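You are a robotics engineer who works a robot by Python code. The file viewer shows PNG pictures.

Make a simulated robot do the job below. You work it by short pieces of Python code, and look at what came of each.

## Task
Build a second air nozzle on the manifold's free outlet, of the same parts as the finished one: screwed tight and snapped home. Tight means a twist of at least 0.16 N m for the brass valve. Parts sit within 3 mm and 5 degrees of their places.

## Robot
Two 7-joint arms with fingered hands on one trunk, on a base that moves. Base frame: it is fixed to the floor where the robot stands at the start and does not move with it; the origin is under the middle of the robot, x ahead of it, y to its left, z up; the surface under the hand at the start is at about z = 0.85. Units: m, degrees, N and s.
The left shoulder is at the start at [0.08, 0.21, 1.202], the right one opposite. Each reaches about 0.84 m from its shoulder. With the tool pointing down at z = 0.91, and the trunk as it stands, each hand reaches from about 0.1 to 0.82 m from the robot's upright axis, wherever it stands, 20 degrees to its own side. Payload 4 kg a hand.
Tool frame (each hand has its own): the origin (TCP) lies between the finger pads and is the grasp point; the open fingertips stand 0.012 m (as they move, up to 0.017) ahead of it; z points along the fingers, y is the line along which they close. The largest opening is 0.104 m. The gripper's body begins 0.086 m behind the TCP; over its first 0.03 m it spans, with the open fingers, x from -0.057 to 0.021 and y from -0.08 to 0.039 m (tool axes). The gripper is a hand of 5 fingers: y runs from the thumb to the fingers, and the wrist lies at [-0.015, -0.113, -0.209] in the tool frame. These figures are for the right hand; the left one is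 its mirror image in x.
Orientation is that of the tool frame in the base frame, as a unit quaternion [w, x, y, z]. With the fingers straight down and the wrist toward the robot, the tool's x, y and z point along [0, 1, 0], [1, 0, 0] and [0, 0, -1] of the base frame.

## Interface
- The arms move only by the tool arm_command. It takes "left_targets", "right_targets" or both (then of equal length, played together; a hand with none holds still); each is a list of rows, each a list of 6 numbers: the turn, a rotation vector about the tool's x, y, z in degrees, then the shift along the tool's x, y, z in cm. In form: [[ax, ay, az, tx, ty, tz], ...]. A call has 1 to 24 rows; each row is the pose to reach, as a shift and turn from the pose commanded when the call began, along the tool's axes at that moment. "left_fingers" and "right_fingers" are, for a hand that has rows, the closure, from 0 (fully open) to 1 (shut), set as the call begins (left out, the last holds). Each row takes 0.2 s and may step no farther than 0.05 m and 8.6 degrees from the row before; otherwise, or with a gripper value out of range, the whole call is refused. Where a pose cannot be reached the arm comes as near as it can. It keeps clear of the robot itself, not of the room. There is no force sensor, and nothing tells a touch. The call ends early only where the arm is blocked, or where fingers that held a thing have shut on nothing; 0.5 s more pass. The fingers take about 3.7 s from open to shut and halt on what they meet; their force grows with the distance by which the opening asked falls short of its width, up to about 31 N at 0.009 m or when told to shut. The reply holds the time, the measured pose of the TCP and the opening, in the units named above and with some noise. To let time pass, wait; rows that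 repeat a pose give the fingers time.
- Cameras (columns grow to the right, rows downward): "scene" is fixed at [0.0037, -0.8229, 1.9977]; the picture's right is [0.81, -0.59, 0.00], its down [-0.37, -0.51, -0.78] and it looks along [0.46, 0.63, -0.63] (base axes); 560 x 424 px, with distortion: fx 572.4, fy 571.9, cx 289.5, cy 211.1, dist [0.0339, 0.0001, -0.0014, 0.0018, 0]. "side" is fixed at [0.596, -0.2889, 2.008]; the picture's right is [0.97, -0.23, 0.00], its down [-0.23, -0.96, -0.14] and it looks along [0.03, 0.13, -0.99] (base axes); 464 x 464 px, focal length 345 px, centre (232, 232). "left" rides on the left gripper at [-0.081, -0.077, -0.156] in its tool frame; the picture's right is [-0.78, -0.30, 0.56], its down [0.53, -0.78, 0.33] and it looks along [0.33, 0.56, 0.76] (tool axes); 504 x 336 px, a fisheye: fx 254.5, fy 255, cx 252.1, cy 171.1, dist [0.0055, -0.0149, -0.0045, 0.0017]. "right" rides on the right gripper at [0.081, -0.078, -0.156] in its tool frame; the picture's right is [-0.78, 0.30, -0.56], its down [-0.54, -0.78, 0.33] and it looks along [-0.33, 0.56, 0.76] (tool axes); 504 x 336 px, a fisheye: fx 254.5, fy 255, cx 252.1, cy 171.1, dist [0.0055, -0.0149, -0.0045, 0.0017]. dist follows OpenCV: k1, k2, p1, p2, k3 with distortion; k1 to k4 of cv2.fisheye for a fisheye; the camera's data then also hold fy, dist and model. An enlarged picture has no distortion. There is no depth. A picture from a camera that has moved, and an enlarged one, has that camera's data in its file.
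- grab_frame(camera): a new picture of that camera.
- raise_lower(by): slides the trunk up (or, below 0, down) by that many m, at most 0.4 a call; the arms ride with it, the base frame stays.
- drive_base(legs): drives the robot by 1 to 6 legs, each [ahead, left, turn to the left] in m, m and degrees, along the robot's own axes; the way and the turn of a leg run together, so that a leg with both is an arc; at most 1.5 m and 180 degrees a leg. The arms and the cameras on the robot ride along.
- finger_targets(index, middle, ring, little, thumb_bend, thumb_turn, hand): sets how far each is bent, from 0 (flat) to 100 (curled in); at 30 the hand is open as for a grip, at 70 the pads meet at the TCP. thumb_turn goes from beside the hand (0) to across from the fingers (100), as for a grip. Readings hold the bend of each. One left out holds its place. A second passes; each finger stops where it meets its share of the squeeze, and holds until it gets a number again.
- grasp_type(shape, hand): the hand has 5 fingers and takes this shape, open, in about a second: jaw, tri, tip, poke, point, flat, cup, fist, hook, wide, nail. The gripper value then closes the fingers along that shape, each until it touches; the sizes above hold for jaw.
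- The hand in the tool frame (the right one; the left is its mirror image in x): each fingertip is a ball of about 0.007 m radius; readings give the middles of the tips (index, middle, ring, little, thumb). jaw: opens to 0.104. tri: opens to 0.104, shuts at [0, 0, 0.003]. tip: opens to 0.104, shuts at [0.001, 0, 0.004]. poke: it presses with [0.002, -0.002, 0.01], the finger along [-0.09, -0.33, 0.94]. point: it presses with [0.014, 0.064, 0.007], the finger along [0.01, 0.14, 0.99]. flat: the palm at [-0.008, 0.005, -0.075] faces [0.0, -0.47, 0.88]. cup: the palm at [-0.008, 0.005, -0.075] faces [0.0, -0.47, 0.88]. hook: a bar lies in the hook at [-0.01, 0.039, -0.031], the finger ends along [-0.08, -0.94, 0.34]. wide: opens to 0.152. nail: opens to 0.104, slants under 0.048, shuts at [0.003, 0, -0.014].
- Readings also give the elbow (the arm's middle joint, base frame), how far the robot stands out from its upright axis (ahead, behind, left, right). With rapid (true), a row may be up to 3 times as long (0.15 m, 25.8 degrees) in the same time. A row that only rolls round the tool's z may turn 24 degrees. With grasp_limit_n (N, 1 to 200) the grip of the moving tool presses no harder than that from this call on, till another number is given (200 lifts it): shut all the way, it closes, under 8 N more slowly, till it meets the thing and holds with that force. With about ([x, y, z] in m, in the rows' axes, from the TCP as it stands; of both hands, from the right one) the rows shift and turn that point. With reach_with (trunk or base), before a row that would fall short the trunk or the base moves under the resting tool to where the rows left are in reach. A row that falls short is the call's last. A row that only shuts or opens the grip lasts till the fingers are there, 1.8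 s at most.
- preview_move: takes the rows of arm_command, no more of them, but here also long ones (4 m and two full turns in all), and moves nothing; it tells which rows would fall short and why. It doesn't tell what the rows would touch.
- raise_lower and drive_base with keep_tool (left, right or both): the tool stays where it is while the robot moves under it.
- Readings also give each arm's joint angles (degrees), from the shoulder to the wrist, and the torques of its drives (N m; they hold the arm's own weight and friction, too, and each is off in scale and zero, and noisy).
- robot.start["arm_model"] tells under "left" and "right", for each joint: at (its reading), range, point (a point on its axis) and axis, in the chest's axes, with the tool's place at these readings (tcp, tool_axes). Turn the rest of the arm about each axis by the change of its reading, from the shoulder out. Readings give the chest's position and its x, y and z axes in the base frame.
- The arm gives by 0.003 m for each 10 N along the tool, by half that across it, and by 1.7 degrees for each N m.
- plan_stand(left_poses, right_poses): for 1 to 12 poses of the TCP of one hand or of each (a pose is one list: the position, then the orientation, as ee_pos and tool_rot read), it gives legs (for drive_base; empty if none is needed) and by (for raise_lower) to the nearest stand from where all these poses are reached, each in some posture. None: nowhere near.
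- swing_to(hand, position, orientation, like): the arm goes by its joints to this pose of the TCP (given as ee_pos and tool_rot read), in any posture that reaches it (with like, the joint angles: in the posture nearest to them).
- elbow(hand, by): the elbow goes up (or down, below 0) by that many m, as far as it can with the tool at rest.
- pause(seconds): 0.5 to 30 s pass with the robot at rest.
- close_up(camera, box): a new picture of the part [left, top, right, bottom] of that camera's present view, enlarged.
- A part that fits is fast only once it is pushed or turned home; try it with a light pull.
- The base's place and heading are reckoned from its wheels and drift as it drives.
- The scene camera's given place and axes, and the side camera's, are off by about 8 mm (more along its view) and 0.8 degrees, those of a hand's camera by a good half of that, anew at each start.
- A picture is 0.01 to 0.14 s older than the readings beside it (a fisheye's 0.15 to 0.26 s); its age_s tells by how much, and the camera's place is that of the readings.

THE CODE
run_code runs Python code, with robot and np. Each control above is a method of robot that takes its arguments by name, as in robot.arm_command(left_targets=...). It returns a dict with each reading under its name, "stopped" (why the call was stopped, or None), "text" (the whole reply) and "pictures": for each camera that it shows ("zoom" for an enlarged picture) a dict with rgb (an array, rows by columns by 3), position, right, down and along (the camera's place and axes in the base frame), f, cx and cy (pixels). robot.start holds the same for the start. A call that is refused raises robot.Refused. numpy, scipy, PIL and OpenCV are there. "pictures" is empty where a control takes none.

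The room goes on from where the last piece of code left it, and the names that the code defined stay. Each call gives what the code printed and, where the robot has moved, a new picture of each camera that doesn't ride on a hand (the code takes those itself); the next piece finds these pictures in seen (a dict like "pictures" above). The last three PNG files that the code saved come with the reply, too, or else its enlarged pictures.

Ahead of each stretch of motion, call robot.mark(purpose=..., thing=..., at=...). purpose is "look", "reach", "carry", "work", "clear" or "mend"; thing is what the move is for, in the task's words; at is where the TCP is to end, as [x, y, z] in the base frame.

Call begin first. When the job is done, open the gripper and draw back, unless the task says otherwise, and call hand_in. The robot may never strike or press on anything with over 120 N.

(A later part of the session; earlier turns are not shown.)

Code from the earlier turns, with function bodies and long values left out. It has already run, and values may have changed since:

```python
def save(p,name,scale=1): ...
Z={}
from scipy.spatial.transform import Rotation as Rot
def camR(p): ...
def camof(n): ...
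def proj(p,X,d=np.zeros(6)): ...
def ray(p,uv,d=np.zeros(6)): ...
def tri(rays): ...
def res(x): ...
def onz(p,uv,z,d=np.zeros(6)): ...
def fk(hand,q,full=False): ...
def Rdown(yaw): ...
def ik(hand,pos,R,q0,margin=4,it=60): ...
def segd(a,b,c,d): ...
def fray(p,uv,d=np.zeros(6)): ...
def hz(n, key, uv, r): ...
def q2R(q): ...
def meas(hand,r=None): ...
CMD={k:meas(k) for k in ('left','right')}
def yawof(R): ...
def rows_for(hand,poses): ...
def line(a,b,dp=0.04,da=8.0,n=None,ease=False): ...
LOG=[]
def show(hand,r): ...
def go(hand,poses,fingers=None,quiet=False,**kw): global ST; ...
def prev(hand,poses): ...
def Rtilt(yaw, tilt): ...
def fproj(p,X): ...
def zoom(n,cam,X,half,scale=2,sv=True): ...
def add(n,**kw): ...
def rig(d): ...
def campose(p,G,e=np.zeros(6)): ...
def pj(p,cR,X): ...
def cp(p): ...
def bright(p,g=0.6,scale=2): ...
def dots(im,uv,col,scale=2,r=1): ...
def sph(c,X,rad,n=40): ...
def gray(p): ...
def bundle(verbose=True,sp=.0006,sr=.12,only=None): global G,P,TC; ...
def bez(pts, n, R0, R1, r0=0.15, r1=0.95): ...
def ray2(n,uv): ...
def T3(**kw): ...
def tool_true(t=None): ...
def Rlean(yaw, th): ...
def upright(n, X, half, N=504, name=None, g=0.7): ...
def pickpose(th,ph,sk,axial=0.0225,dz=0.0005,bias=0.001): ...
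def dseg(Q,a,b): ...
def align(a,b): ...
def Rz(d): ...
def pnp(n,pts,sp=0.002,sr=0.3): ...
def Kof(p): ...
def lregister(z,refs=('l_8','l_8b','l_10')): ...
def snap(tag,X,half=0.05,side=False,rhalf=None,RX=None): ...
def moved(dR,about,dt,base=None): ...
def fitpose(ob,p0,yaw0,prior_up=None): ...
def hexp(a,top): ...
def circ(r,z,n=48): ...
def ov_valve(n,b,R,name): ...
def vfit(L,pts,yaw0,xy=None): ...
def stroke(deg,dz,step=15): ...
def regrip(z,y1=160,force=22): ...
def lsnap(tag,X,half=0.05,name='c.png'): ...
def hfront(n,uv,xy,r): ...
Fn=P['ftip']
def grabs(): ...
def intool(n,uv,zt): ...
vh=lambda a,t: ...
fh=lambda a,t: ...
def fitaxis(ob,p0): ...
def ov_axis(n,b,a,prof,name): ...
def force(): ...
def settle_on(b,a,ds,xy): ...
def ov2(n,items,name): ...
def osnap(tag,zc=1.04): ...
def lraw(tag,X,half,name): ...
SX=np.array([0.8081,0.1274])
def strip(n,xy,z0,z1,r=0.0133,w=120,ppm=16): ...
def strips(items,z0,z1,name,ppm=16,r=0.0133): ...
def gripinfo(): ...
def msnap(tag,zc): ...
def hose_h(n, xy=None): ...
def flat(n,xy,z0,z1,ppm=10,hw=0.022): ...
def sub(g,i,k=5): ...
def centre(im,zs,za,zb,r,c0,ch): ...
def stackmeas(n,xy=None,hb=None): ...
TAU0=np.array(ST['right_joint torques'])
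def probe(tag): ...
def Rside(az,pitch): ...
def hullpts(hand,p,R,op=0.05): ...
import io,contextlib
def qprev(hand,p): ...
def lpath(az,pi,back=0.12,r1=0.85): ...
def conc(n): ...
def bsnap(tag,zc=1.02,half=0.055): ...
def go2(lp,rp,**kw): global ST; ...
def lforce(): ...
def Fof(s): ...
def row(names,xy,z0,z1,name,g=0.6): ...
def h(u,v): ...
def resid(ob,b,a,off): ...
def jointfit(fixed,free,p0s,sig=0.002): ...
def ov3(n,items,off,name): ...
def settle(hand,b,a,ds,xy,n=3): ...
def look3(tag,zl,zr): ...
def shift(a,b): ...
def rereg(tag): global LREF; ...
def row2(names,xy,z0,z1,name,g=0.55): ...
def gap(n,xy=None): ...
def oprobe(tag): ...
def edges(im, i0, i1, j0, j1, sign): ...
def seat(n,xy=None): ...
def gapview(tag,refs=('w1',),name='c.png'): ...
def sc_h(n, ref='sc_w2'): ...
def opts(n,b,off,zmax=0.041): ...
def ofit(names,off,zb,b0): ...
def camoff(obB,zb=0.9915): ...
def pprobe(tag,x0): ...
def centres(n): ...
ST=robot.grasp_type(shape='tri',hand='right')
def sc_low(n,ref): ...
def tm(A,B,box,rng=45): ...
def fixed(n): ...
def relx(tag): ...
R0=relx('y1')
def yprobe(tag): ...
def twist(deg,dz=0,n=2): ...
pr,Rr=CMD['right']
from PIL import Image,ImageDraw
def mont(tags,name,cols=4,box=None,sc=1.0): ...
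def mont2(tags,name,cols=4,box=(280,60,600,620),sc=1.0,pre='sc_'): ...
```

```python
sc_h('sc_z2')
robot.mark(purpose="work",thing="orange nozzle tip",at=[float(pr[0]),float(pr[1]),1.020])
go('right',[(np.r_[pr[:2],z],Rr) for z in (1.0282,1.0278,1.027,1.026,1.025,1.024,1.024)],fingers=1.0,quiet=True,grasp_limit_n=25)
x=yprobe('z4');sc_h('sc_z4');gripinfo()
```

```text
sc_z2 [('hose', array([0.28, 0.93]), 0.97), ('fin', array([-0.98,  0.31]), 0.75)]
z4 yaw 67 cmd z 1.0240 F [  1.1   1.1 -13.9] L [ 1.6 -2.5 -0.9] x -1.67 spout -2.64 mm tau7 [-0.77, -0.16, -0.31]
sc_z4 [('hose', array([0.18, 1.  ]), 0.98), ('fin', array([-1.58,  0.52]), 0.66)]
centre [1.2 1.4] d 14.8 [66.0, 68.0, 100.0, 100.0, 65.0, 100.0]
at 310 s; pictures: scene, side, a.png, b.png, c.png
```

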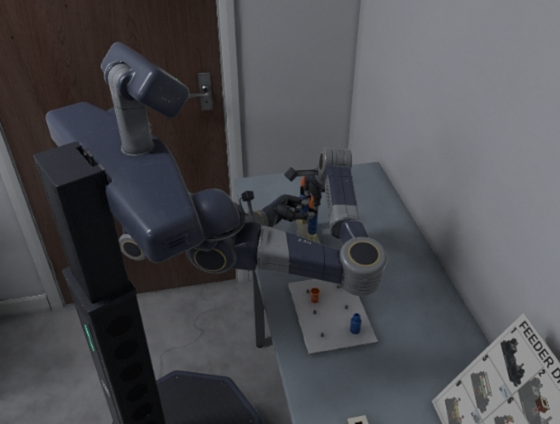

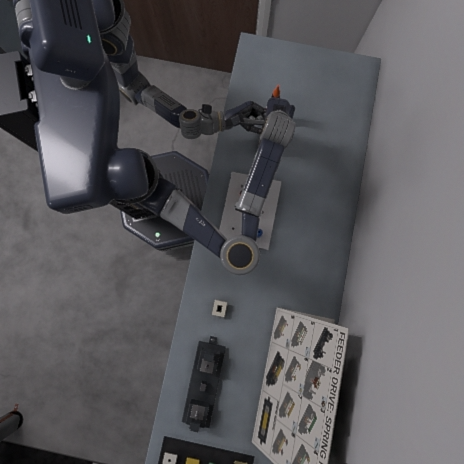

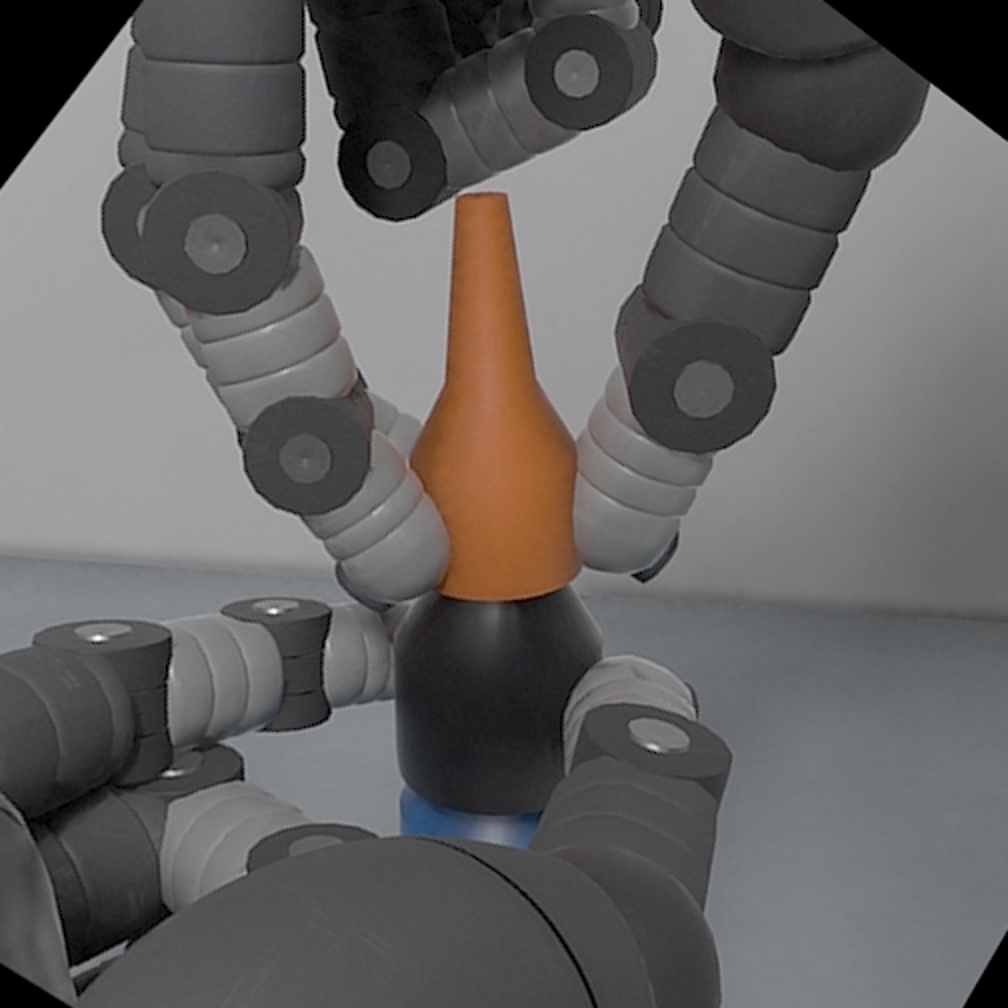

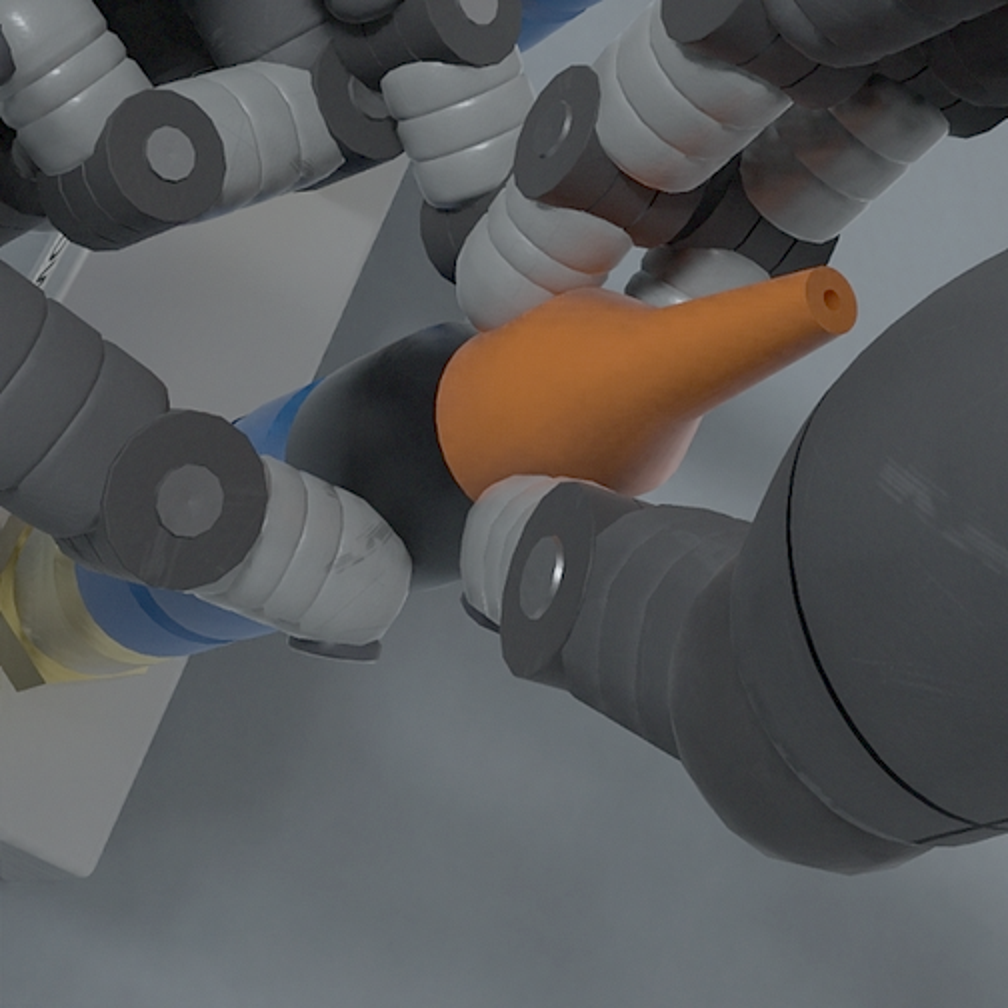

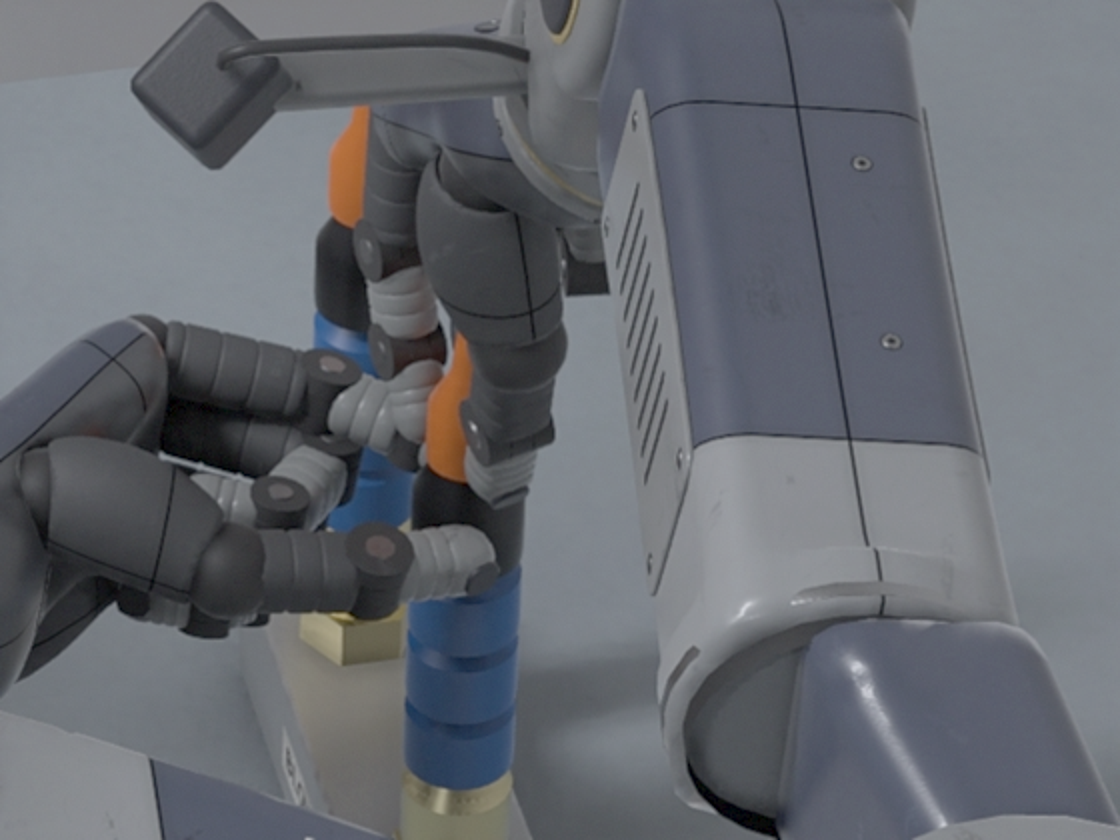

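```python
try:
    res_=pprobe('z5')
except Exception as e: print('err',e)
```

```text
err pprobe() missing 1 required positional argument: 'x0'
at 310 s; pictures: none, as the robot has not moved
```

```python
cb=np.r_[SX,1.0275];ax=np.array([0.966,-0.258,0])
P_=[moved(Rot.from_rotvec(ax*np.radians(2.5)*min(1,k*1.5)).as_matrix(),cb,np.array([0,-0.0005,-0.0045])*k) for k in (0.25,0.5,0.75,1,1)]
go('right',P_,quiet=True)
x=yprobe('z5');sc_h('sc_z5');gripinfo()
```

```text
z5 yaw 67 cmd z 1.0195 F [  1.8   1.9 -18. ] L [-0.3 -1.   2.6] x -1.80 spout -0.93 mm tau7 [-1.02, -0.44, -0.34]
sc_z5 [('hose', array([0.23, 1.01]), 0.98), ('fin', array([-1.2 ,  0.54]), 0.72)]
centre [1.3 2. ] d 14.2 [65.0, 69.0, 100.0, 100.0, 65.0, 100.0]
at 312 s; pictures: scene, side, a.png, b.png, c.png
```

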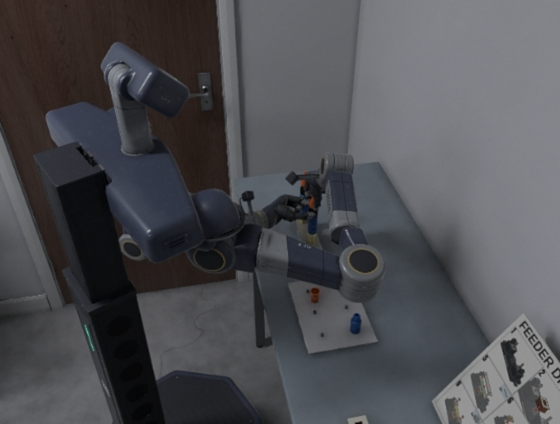

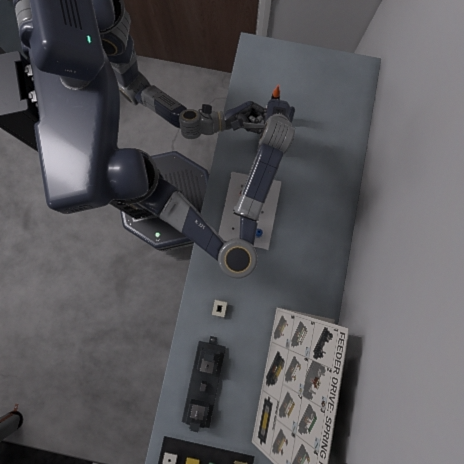

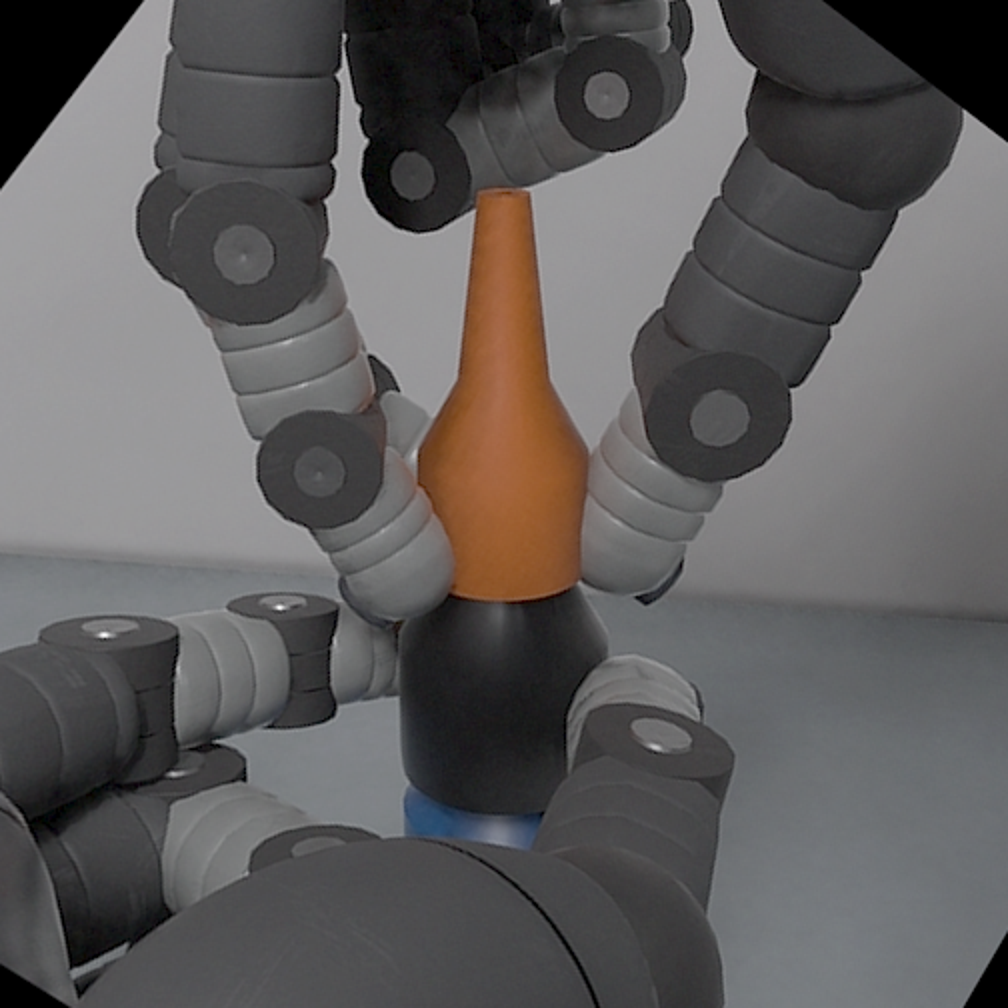

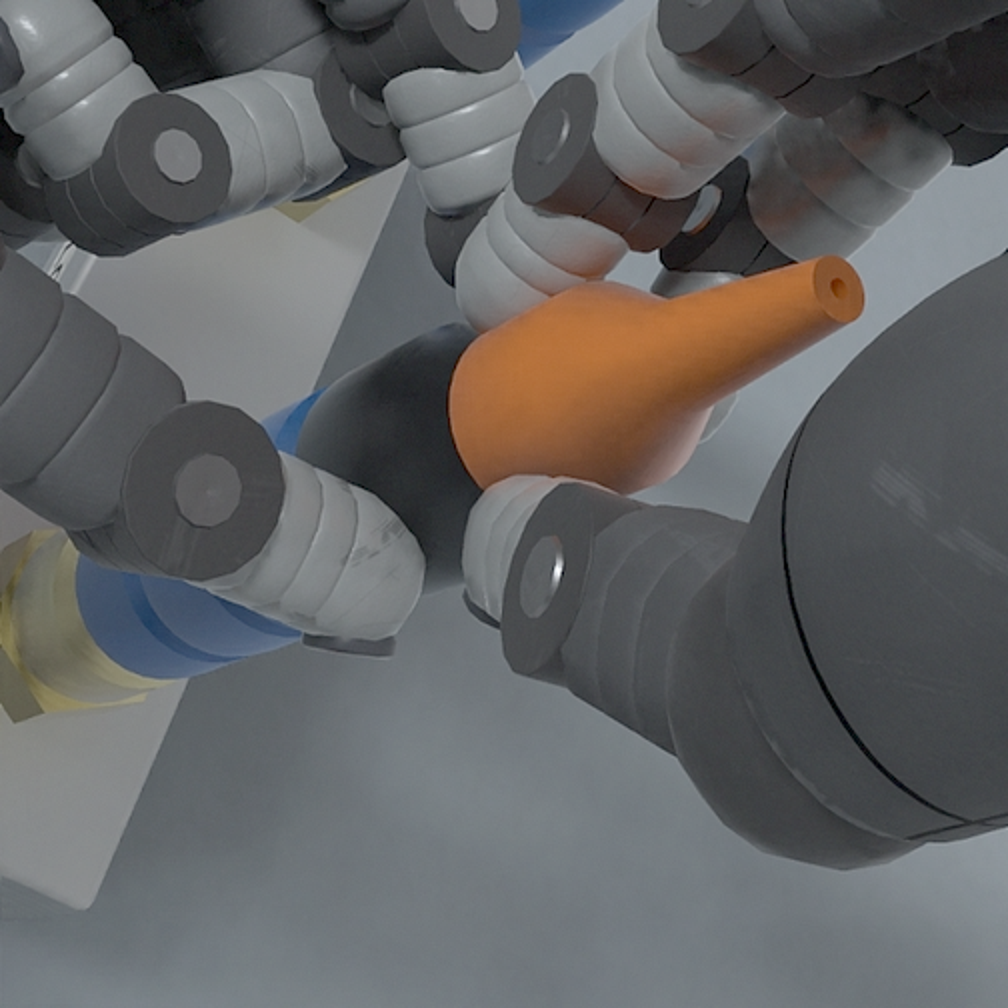

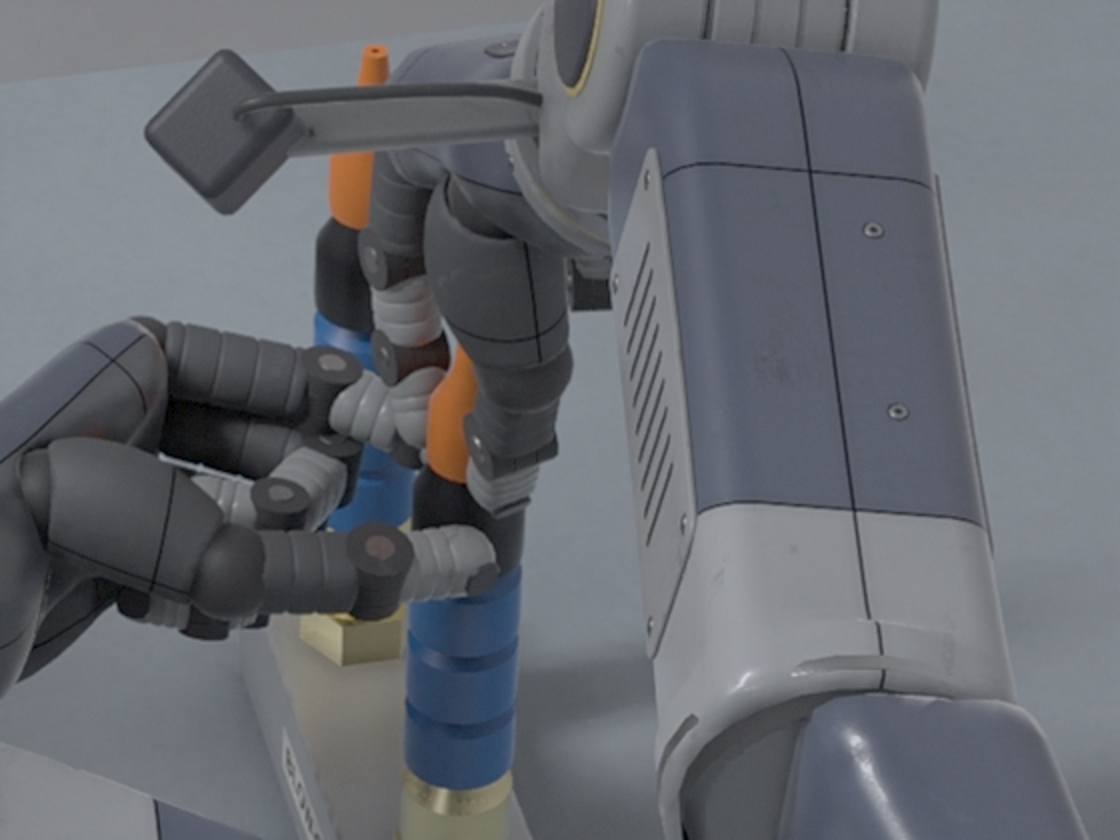

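```python
print(Z['l_q3v'].keys())
def Fz(st):
    p_,Rt_,pts,axs=fk('right',st['right_joint angles'],True);Jv=np.cross(axs,p_-pts);w=1/np.array([.4,.5,.5,.5,.15,.15,.05])
    return np.linalg.lstsq(Jv*w[:,None],(np.array(st['right_joint torques'])-TAU0)*w,rcond=None)[0]
for n in Z:
    if n.startswith('l_') and n.endswith('v'):
        p=Z[n]
        try:
            with contextlib.redirect_stdout(io.StringIO()): hh=hose_h(n)
        except Exception as e: hh=(np.nan,np.nan)
        st=p.get('st') or p.get('ST')
        print(n,np.round(hh[1]-29.0,2), (st['t'],Fz(st).round(1),st['right_ee_pos'],st['right_opening']) if st else p.get('t'))
```

```text
dict_keys(['position', 'right', 'down', 'along', 'f', 'cx', 'cy', 'age_s', 'rgb', 'cam', 't', 'tool', 'rtool', 'rcmd', 'pose'])
l_o5v 3.0 185.5
l_m1v -2.65 187.9
l_m3v 3.8 191.2
l_m5v 1.13 194.1
l_m6v 3.07 195.6
l_n1v -0.96 203.5
l_n2v 0.98 205.4
l_n3v -0.05 206.6
l_n4v 0.03 208.1
l_n5v 0.04 210.2
l_n6v 0.07 211.1
l_n7v 0.02 211.8
l_p1v 0.03 215.6
l_p2v 2.99 217.0
l_q1v -2.69 218.5
l_q2v 4.11 219.8
l_q3v 0.71 221.8
l_q4v -0.03 222.7
l_q5v -0.03 223.6
l_q6v 0.0 226.8
l_u1v -1.05 257.5
l_u1av -1.04 257.5
l_u1bv -1.05 257.5
l_u1cv -1.05 257.5
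l_u2v -1.05 259.0
l_u3v -1.09 260.0
l_u4v -1.08 261.1
l_u5v -1.05 262.3
l_u6v -1.11 263.2
l_u7v -1.11 264.1
l_u8v -1.11 264.7
l_u9v -1.1 265.2
l_v1v -1.09 266.0
at 312 s; pictures: none, as the robot has not moved
```

```python
print(ST["right joints allow a turn about the tool's z of"],ST['right_joint angles'],ST['chest position'],ST['chest axes'],ST['trunk travel left (down, up)'])
for i in list(range(10,43))+list(range(119,len(LOG))):
    hd,c,r_=LOG[i];print(i,round(np.degrees(np.arctan2(c[1][1,1],c[1][0,1]))),c[0][2].round(3),r_['chest position'],np.round(r_['chest axes'][0],3),r_['right_joint angles'])
```

```text
[180.0, -160.0] [44.9, 85.5, -80.1, 100.9, 95.5, -61.4, -12.7] [0.3417, 0.1857, 1.2015] [[1.0, 0.0024, -0.0001], [-0.0024, 1.0, 0.0008], [0.0001, -0.0008, 1.0]] [-0.577, 0.263]
10 57 0.901 [0.3454, 0.1856, 1.2031] [ 1.     0.002 -0.003] [42.7, 66.2, -91.0, 35.2, 140.3, -100.1, -48.2]
11 57 0.881 [0.3453, 0.1857, 1.2032] [ 1.     0.002 -0.003] [40.4, 64.5, -90.5, 30.5, 139.3, -101.0, -51.2]
12 57 0.881 [0.3453, 0.1856, 1.2031] [ 1.     0.002 -0.003] [40.4, 64.5, -90.5, 30.4, 139.3, -101.1, -51.2]
13 86 0.884 [0.3449, 0.1857, 1.2029] [ 1.     0.002 -0.002] [61.6, 75.0, -96.1, 85.6, 109.9, -66.5, -69.4]
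14 86 0.884 [0.3455, 0.1854, 1.2025] [ 1.     0.002 -0.002] [61.2, 74.8, -95.9, 85.0, 110.1, -66.7, -69.4]
15 160 0.933 [0.3454, 0.1874, 1.2019] [ 1.     0.002 -0.003] [14.1, 82.9, -90.8, 56.3, 117.4, -101.9, -114.9]
16 160 0.919 [0.3473, 0.1882, 1.2023] [ 1.     0.003 -0.004] [12.6, 81.2, -91.1, 52.8, 117.0, -102.8, -116.8]
17 70 0.918 [0.3465, 0.1872, 1.2024] [ 1.     0.002 -0.003] [43.7, 83.8, -100.8, 96.9, 97.0, -43.7, -22.6]
18 -20 0.917 [0.3446, 0.189, 1.2025] [ 1.     0.002 -0.002] [21.9, 76.0, -97.2, 106.9, 36.9, -97.7, 105.1]
19 -20 0.917 [0.3448, 0.1886, 1.2024] [ 1.     0.002 -0.002] [21.8, 75.9, -97.4, 107.0, 36.7, -97.7, 105.1]
20 160 0.918 [0.3465, 0.1868, 1.2023] [ 1.     0.002 -0.003] [13.7, 82.3, -92.8, 55.1, 117.7, -100.7, -116.9]
21 160 0.918 [0.3464, 0.1873, 1.2023] [ 1.     0.002 -0.003] [13.7, 82.2, -92.8, 55.0, 117.7, -100.6, -116.8]
22 -20 0.916 [0.3459, 0.1881, 1.2015] [ 1.     0.002 -0.003] [21.0, 81.5, -100.2, 105.8, 43.4, -93.7, 107.7]
23 163 0.917 [0.3462, 0.1881, 1.2013] [ 1.     0.002 -0.003] [12.2, 83.8, -95.9, 53.6, 120.2, -101.1, -120.4]
24 163 0.917 [0.3467, 0.1872, 1.2028] [ 1.     0.002 -0.002] [12.3, 83.7, -96.0, 53.8, 120.1, -100.8, -120.0]
25 -20 0.916 [0.3463, 0.1878, 1.2027] [ 1.     0.002 -0.003] [20.5, 84.0, -102.0, 105.7, 45.6, -92.0, 109.6]
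26 163 0.916 [0.3465, 0.1873, 1.2016] [ 1.     0.002 -0.003] [12.3, 82.9, -94.5, 53.7, 118.4, -101.2, -119.8]
27 163 0.916 [0.3461, 0.1875, 1.2016] [ 1.     0.002 -0.002] [12.2, 82.8, -94.5, 53.5, 118.4, -101.3, -119.9]
28 -20 0.915 [0.3449, 0.1876, 1.2016] [ 1.     0.002 -0.002] [21.2, 80.7, -100.3, 105.8, 42.4, -93.7, 107.3]
29 163 0.916 [0.3453, 0.1875, 1.202] [ 1.     0.002 -0.003] [12.3, 83.5, -95.7, 53.9, 119.7, -100.6, -120.4]
30 163 0.916 [0.3463, 0.1887, 1.2016] [ 1.     0.002 -0.003] [12.4, 83.5, -95.8, 54.0, 119.6, -100.5, -120.2]
31 -20 0.914 [0.3462, 0.1888, 1.2017] [ 1.     0.002 -0.002] [20.5, 82.9, -101.8, 105.6, 44.4, -92.6, 109.0]
32 160 0.914 [0.3453, 0.1881, 1.2024] [ 1.     0.002 -0.003] [13.1, 82.5, -94.5, 54.1, 118.8, -99.9, -117.9]
33 160 0.914 [0.3451, 0.1886, 1.2024] [ 1.     0.002 -0.002] [13.1, 82.4, -94.5, 54.1, 118.8, -99.9, -117.7]
34 45 0.914 [0.3457, 0.187, 1.2004] [ 1.     0.002 -0.002] [39.2, 95.9, -112.2, 106.4, 66.4, -33.9, 36.7]
35 5 0.914 [0.3453, 0.1874, 1.2027] [ 1.     0.002 -0.002] [30.2, 86.8, -106.1, 110.6, 42.7, -71.3, 88.3]
36 -22 0.914 [0.347, 0.189, 1.2017] [ 1.     0.002 -0.003] [19.4, 83.8, -102.6, 105.0, 45.5, -92.8, 111.6]
37 -42 0.914 [0.3447, 0.1885, 1.2015] [ 1.     0.002 -0.002] [12.4, 83.7, -101.2, 97.3, 52.9, -103.1, 127.2]
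38 -42 0.914 [0.3447, 0.1875, 1.201] [ 1.     0.002 -0.003] [12.2, 83.6, -101.1, 97.0, 52.9, -103.2, 127.4]
39 -8 0.914 [0.3461, 0.188, 1.2] [ 1.     0.002 -0.002] [24.1, 88.7, -106.5, 109.0, 45.4, -80.7, 102.4]
40 -8 0.914 [0.3463, 0.188, 1.2] [ 1.     0.002 -0.003] [24.0, 88.6, -106.6, 109.0, 45.2, -80.8, 102.7]
41 -42 0.914 [0.3441, 0.186, 1.2016] [ 1.     0.002 -0.002] [12.3, 83.5, -101.0, 97.2, 53.1, -103.6, 127.0]
42 -42 0.914 [0.3456, 0.1886, 1.2008] [ 1.     0.002 -0.003] [12.0, 83.6, -100.8, 96.7, 52.9, -103.4, 127.1]
119 45 1.094 [0.3455, 0.1851, 1.202] [ 1.     0.002 -0.002] [43.2, 100.3, -75.4, 105.6, 90.7, -66.2, 21.6]
120 45 1.035 [0.3458, 0.1849, 1.2018] [ 1.     0.002 -0.002] [43.7, 93.9, -83.3, 108.5, 81.5, -60.4, 23.5]
121 45 1.034 [0.3458, 0.1849, 1.2018] [ 1.     0.002 -0.002] [43.6, 93.7, -83.5, 108.3, 81.3, -60.3, 23.3]
122 45 1.041 [0.3436, 0.1873, 1.2025] [ 1.     0.002 -0.002] [43.6, 94.1, -82.8, 108.1, 82.1, -60.9, 23.0]
123 56 1.041 [0.3438, 0.1872, 1.2023] [ 1.     0.002 -0.002] [44.0, 92.1, -81.6, 104.2, 90.4, -60.7, 5.7]
124 67 1.041 [0.3436, 0.1874, 1.2023] [ 1.     0.002 -0.002] [43.0, 89.2, -79.2, 99.7, 97.4, -64.2, -10.8]
125 67 1.035 [0.3433, 0.1873, 1.2023] [ 1.     0.002 -0.002] [43.0, 88.5, -79.8, 99.7, 96.7, -63.8, -10.8]
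126 67 1.031 [0.3444, 0.1874, 1.2019] [ 1.     0.002 -0.001] [42.9, 88.2, -79.9, 99.7, 96.6, -63.6, -11.0]
127 67 1.028 [0.3443, 0.1876, 1.2019] [ 1.     0.002 -0.001] [43.1, 88.0, -79.9, 99.8, 96.5, -63.5, -11.1]
128 67 1.024 [0.3417, 0.1857, 1.2016] [ 1.     0.002 -0.   ] [43.1, 87.5, -80.2, 99.8, 96.1, -63.3, -11.3]
129 67 1.019 [0.3417, 0.1857, 1.2015] [ 1.     0.002 -0.   ] [44.9, 85.5, -80.1, 100.9, 95.5, -61.4, -12.7]
at 312 s; pictures: none, as the robot has not moved
```

```python
GC=np.array([0.8082,0.1276])
def gp(yaw,z,c=None):
    R=Rdown(yaw);return (np.r_[(GC if c is None else c),z]-R@np.array([-0.0002,0.0013,0]),R)
robot.mark(purpose="mend",thing="orange nozzle tip",at=[float(v) for v in gp(115,1.035)[0]])
p0,R0_=CMD['right'];p1,R1=gp(67,1.0275)
from scipy.spatial.transform import Slerp
sl=Slerp([0,1],Rot.from_matrix([R0_,R1]))
go('right',[(p0+(p1-p0)*k,sl(k).as_matrix()) for k in (0.5,1)],quiet=True)
P_=[gp(67,1.030),gp(67,1.032),gp(69,1.034),gp(73,1.035)]+[gp(y,1.035) for y in (79,86,93,100,106,111,114,115,115)]
print(qprev('right',P_))
go('right',P_,fingers=0.68,quiet=True)
x=yprobe('za');sc_h('sc_za');print(ST['right_fingertips'],ST['right_ee_pos'])
```

```text
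every row is in reach
za yaw 115 cmd z 1.0350 F [-2.8 -2.   6.2] L [ 1.1 -0.5 -0.4] x -1.36 spout -1.07 mm tau7 [0.73, 0.39, -0.08]
Traceback (most recent call last):
  File "code223", line 12, in <module>
    x=yprobe('za');sc_h('sc_za');print(ST['right_fingertips'],ST['right_ee_pos'])
                   ~~~~^^^^^^^^^
  File "code192", line 5, in sc_h
    a=flat(ref,xy,z0,z1)[0][:,j0:j1];b=flat(n,xy,z0,z1)[0][:,j0:j1];s,q=shift(a,b);out.append((nm,s.round(2)*[1,-1],round(float(q),2)))
                                                                        ~~~~~^^^^^
  File "code167", line 6, in shift
    return np.array([i+px(r[j,i-1:i+2])-m,j+px(r[j-1:j+2,i])-m])/10,r.max()
                       ~~^^^^^^^^^^^^^^
  File "code167", line 5, in <lambda>
    px=lambda v:0.5*(v[0]-v[2])/(v[0]-2*v[1]+v[2])
                     ~^^^
IndexError: index 0 is out of bounds for axis 0 with size 0
at 315 s; pictures: scene, side, a.png, b.png, c.png
```

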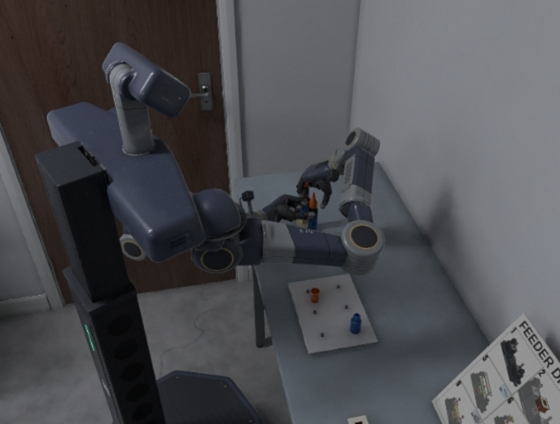

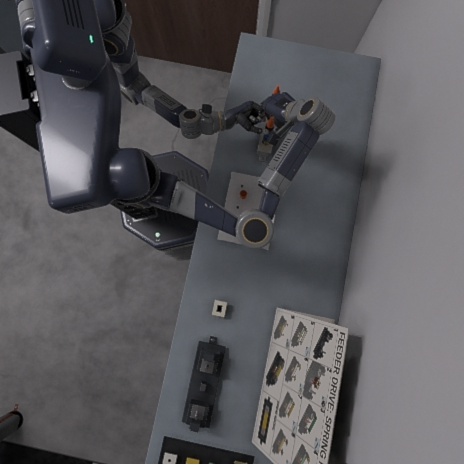

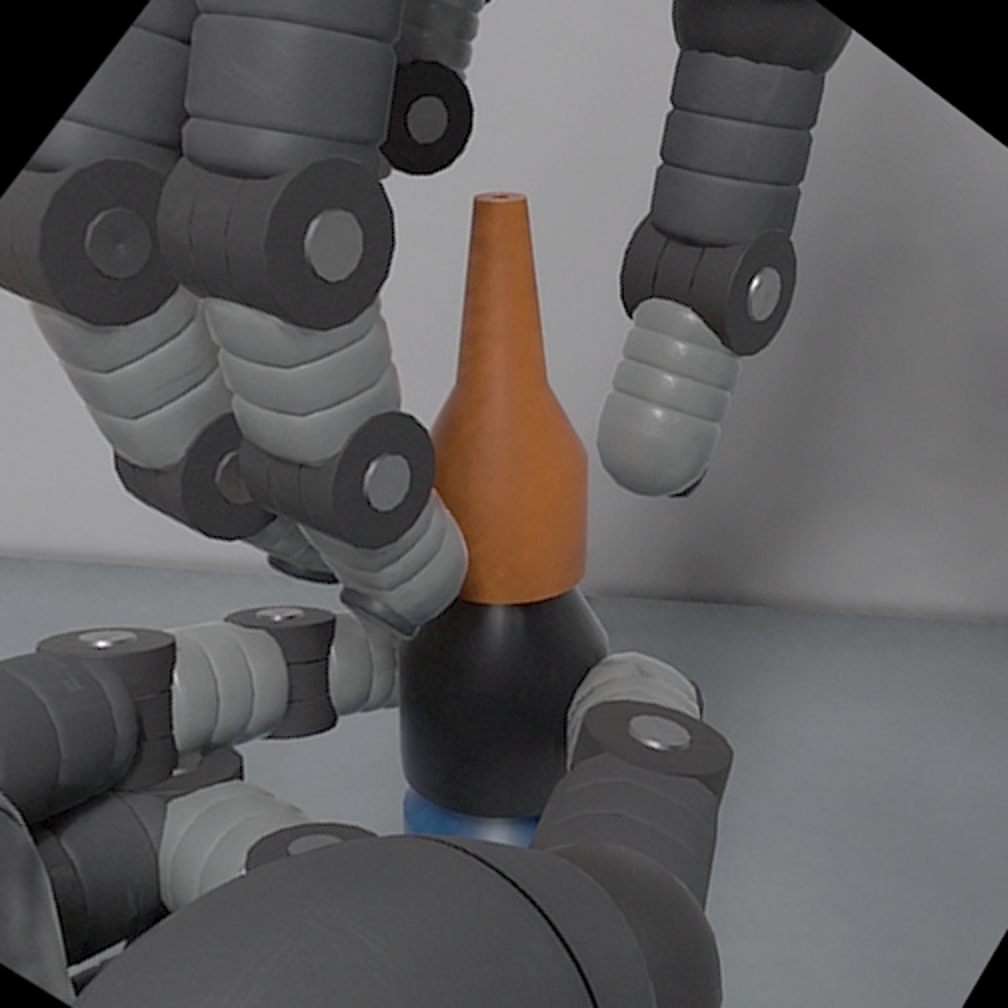

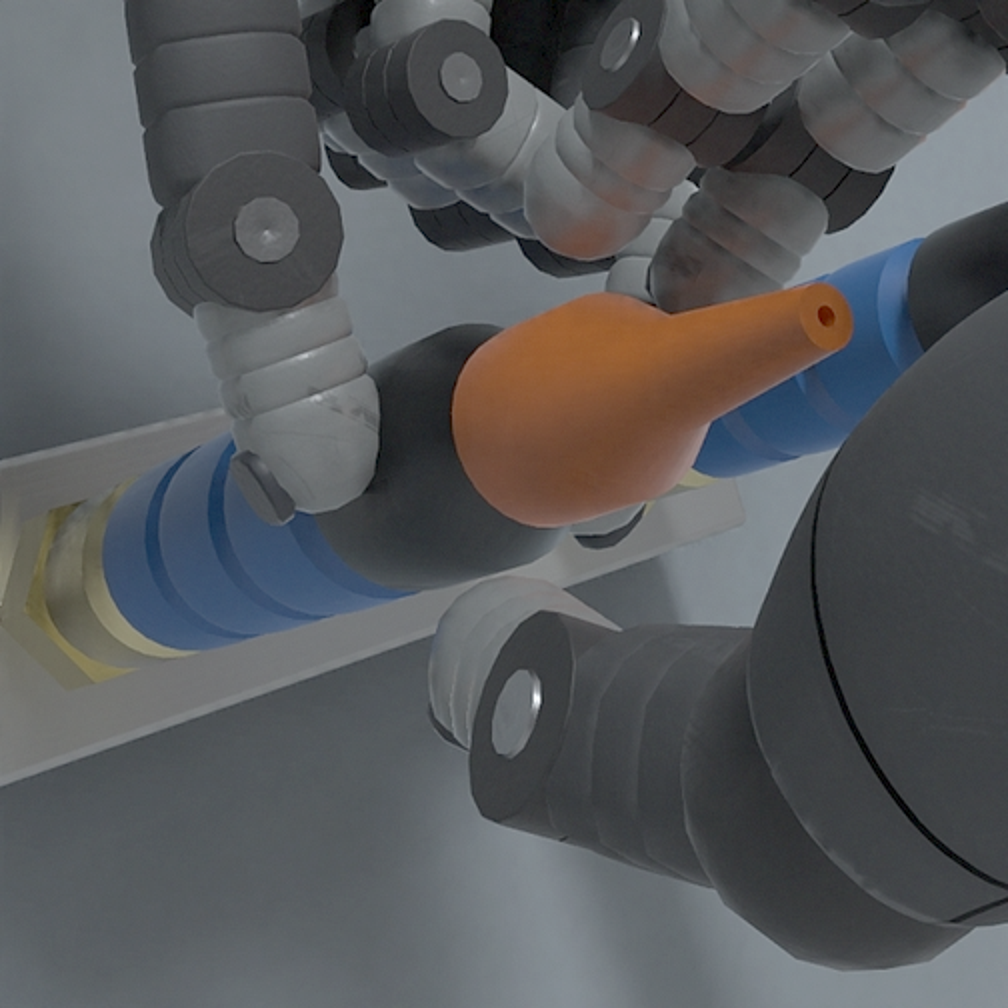

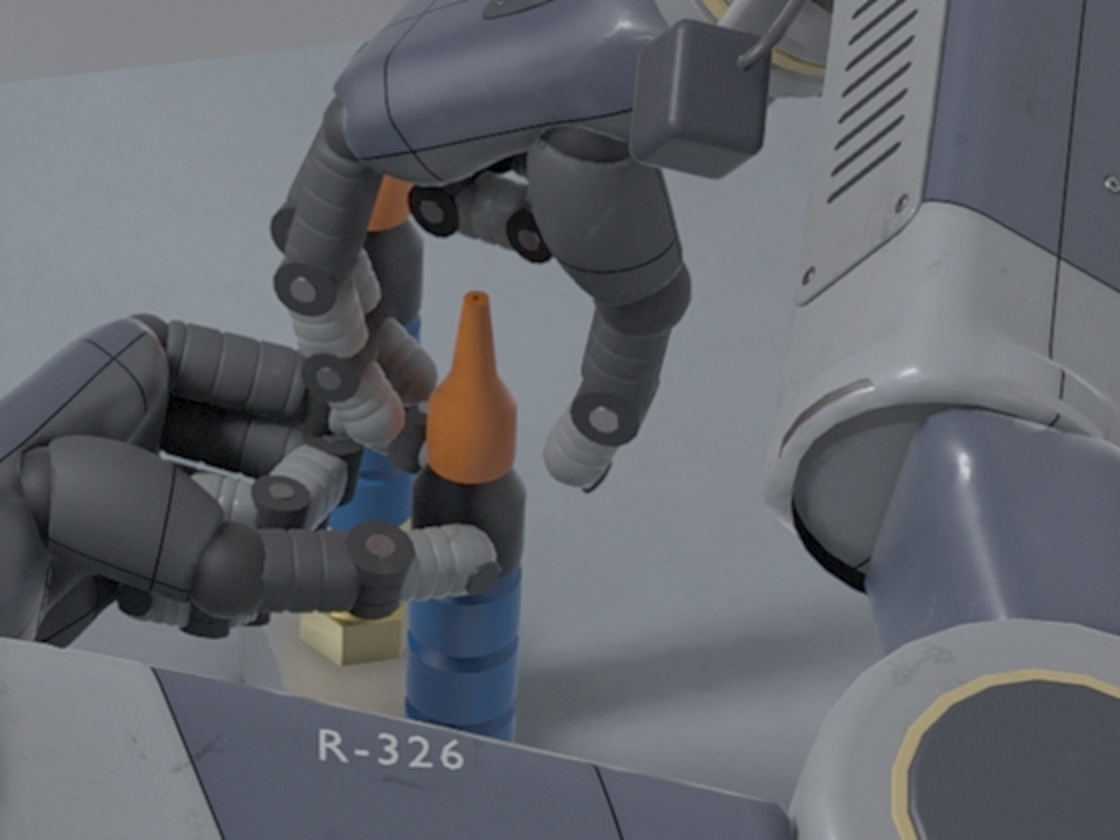

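```python
def sc_h2(n,ref='sc_w2'):
    a=flat(ref,SX,0.964,0.986)[0][:,70:370];b=flat(n,SX,0.964,0.986)[0][:,70:370]
    try: s,q=shift(a,b);print(n,'hose',s.round(2)*[1,-1],round(float(q),2))
    except Exception as e: print(n,'hose shift >3 mm')
for t in ('z1','z3','z5','za'): sc_h2('sc_'+t)
robot.mark(purpose="mend",thing="orange nozzle tip",at=[float(v) for v in gp(115,1.054)[0]])
go('right',[gp(115,1.0345)],fingers=1.0,quiet=True,grasp_limit_n=17)
x=yprobe('zb');sc_h2('sc_zb');gripinfo()
go('right',[gp(115,z) for z in (1.036,1.0385,1.041,1.0435,1.046,1.0485,1.051,1.053,1.054,1.054)],quiet=True)
force();lforce();look3('zc',1.028,1.02);sc_h2('sc_zc');gripinfo()
```

```text
sc_z1 hose [ 0.28 -1.42] 0.97
sc_z3 hose [-0.06 -0.13] 0.97
sc_z5 hose [-0.12  0.51] 0.98
sc_za hose [0.01 0.82] 0.99
zb yaw 115 cmd z 1.0345 F [-2.2 -2.1  6.6] L [ 0.9  0.5 -0.6] x -0.29 spout -0.61 mm tau7 [0.67, 0.49, -0.12]
sc_zb hose [ 0.24 -0.31] 0.97
centre [-0.5  1.8] d 15.4 [64.0, 65.0, 99.0, 100.0, 64.0, 100.0]
force by hand [-2.7 -1.5  5.6]
force by left [ 2.1 -0.3 -2.6]
sc_zc hose [ 0.16 -0.38] 0.96
centre [0.6 1.9] d 15.0 [65.0, 65.0, 100.0, 100.0, 65.0, 100.0]
at 319 s; pictures: scene, side, a.png, b.png, c.png
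```

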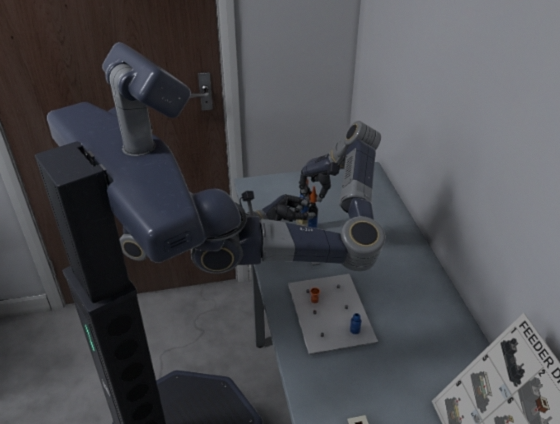

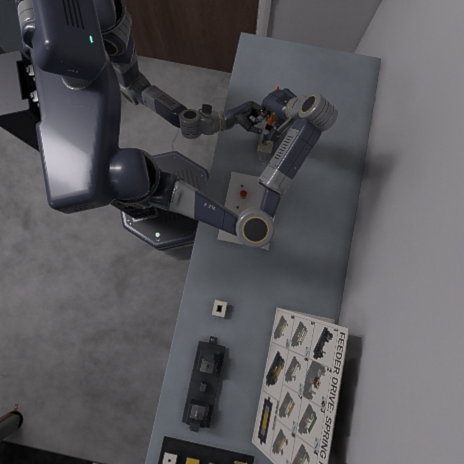

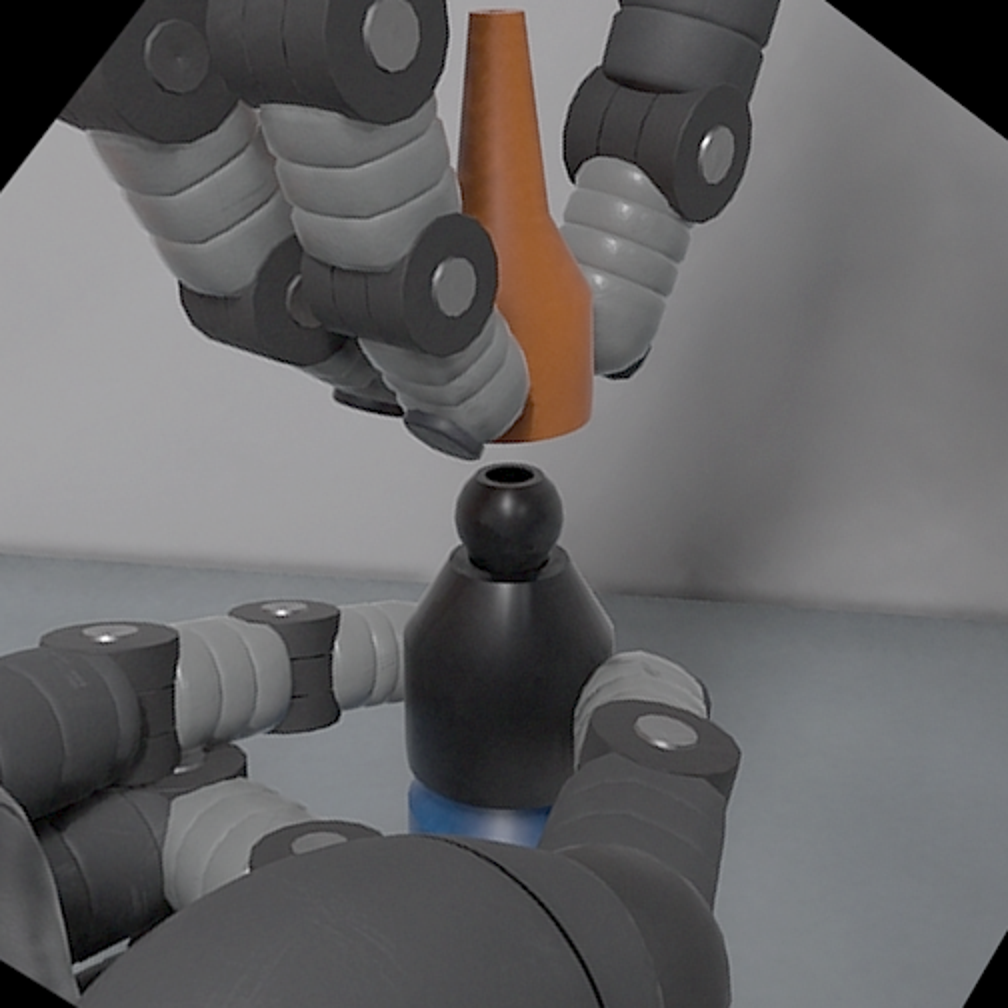

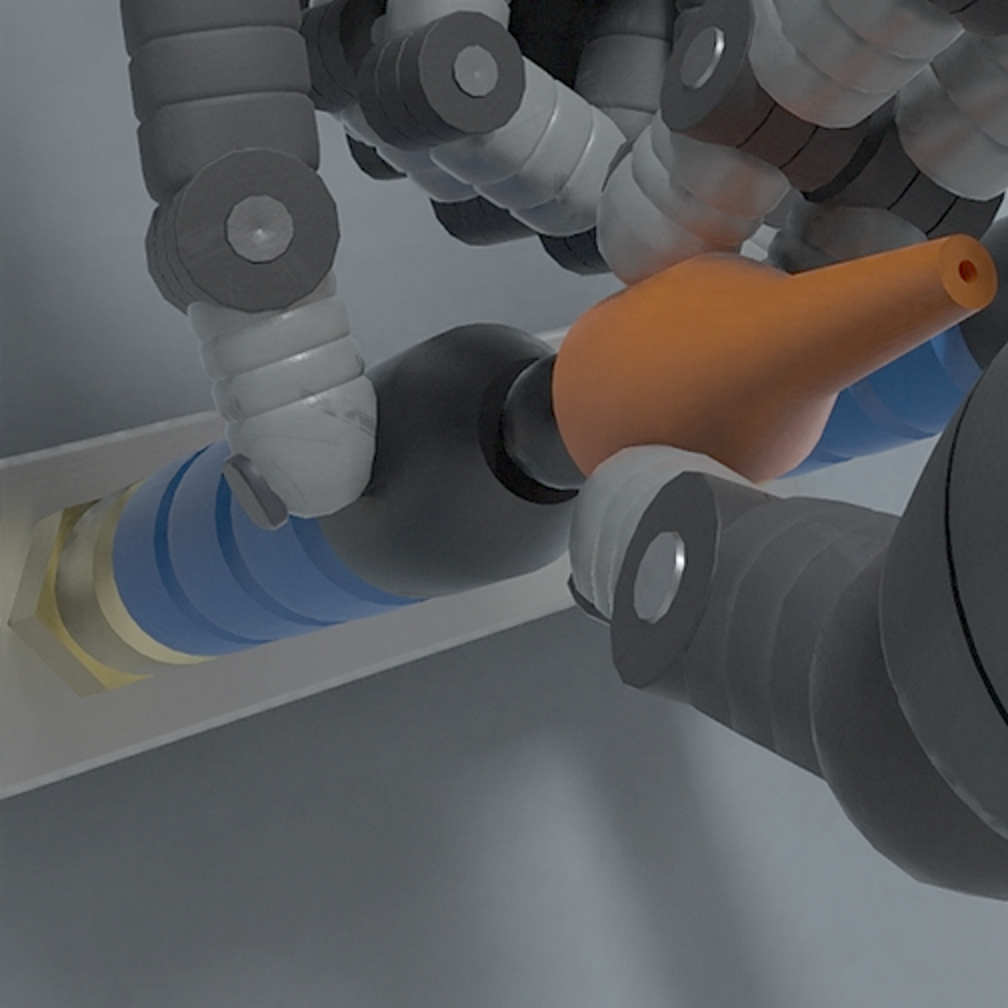

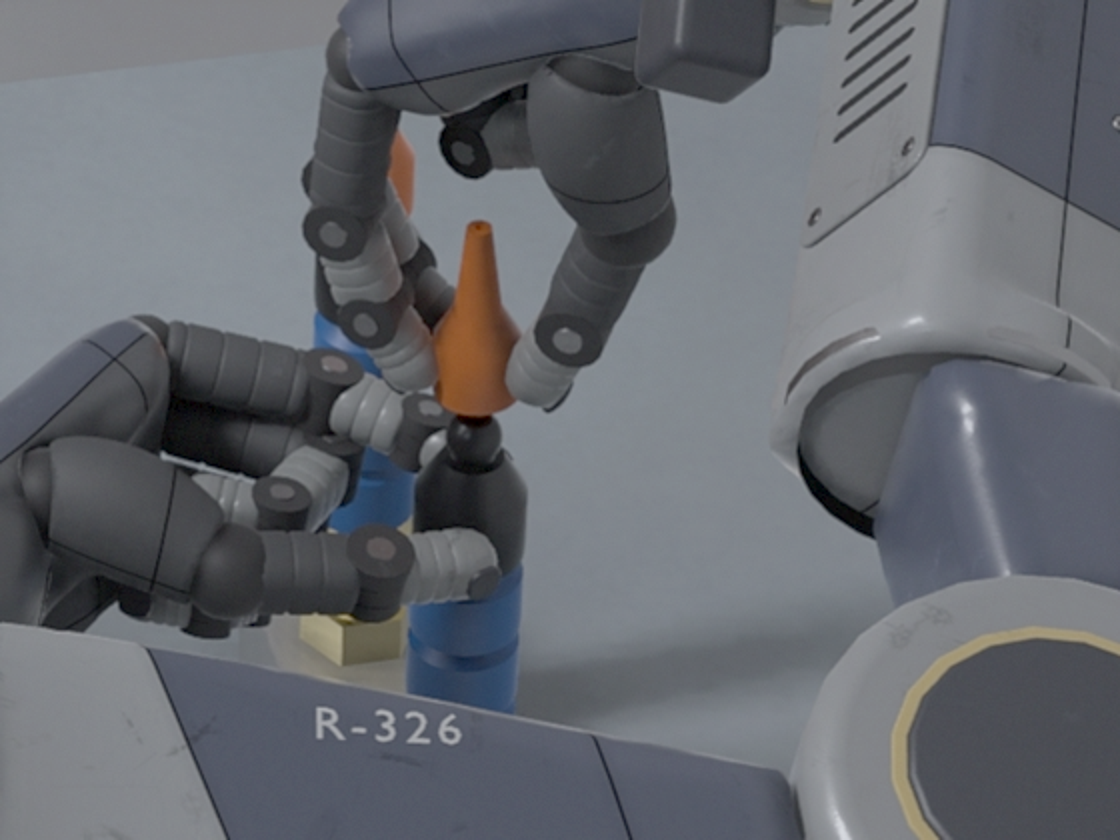

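```python
mont(['z5','za','zb'],'a.png',3,(170,70,340,440),2.6)
mont2(['za','zb','zc'],'b.png',3,(380,200,580,740),2.0)
mont2(['za','zb'],'c.png',2,None,0.7,'r_')
```

```text
(1326, 962)
(1200, 1080)
(1410, 705)
at 319 s; pictures: a.png, b.png, c.png
```

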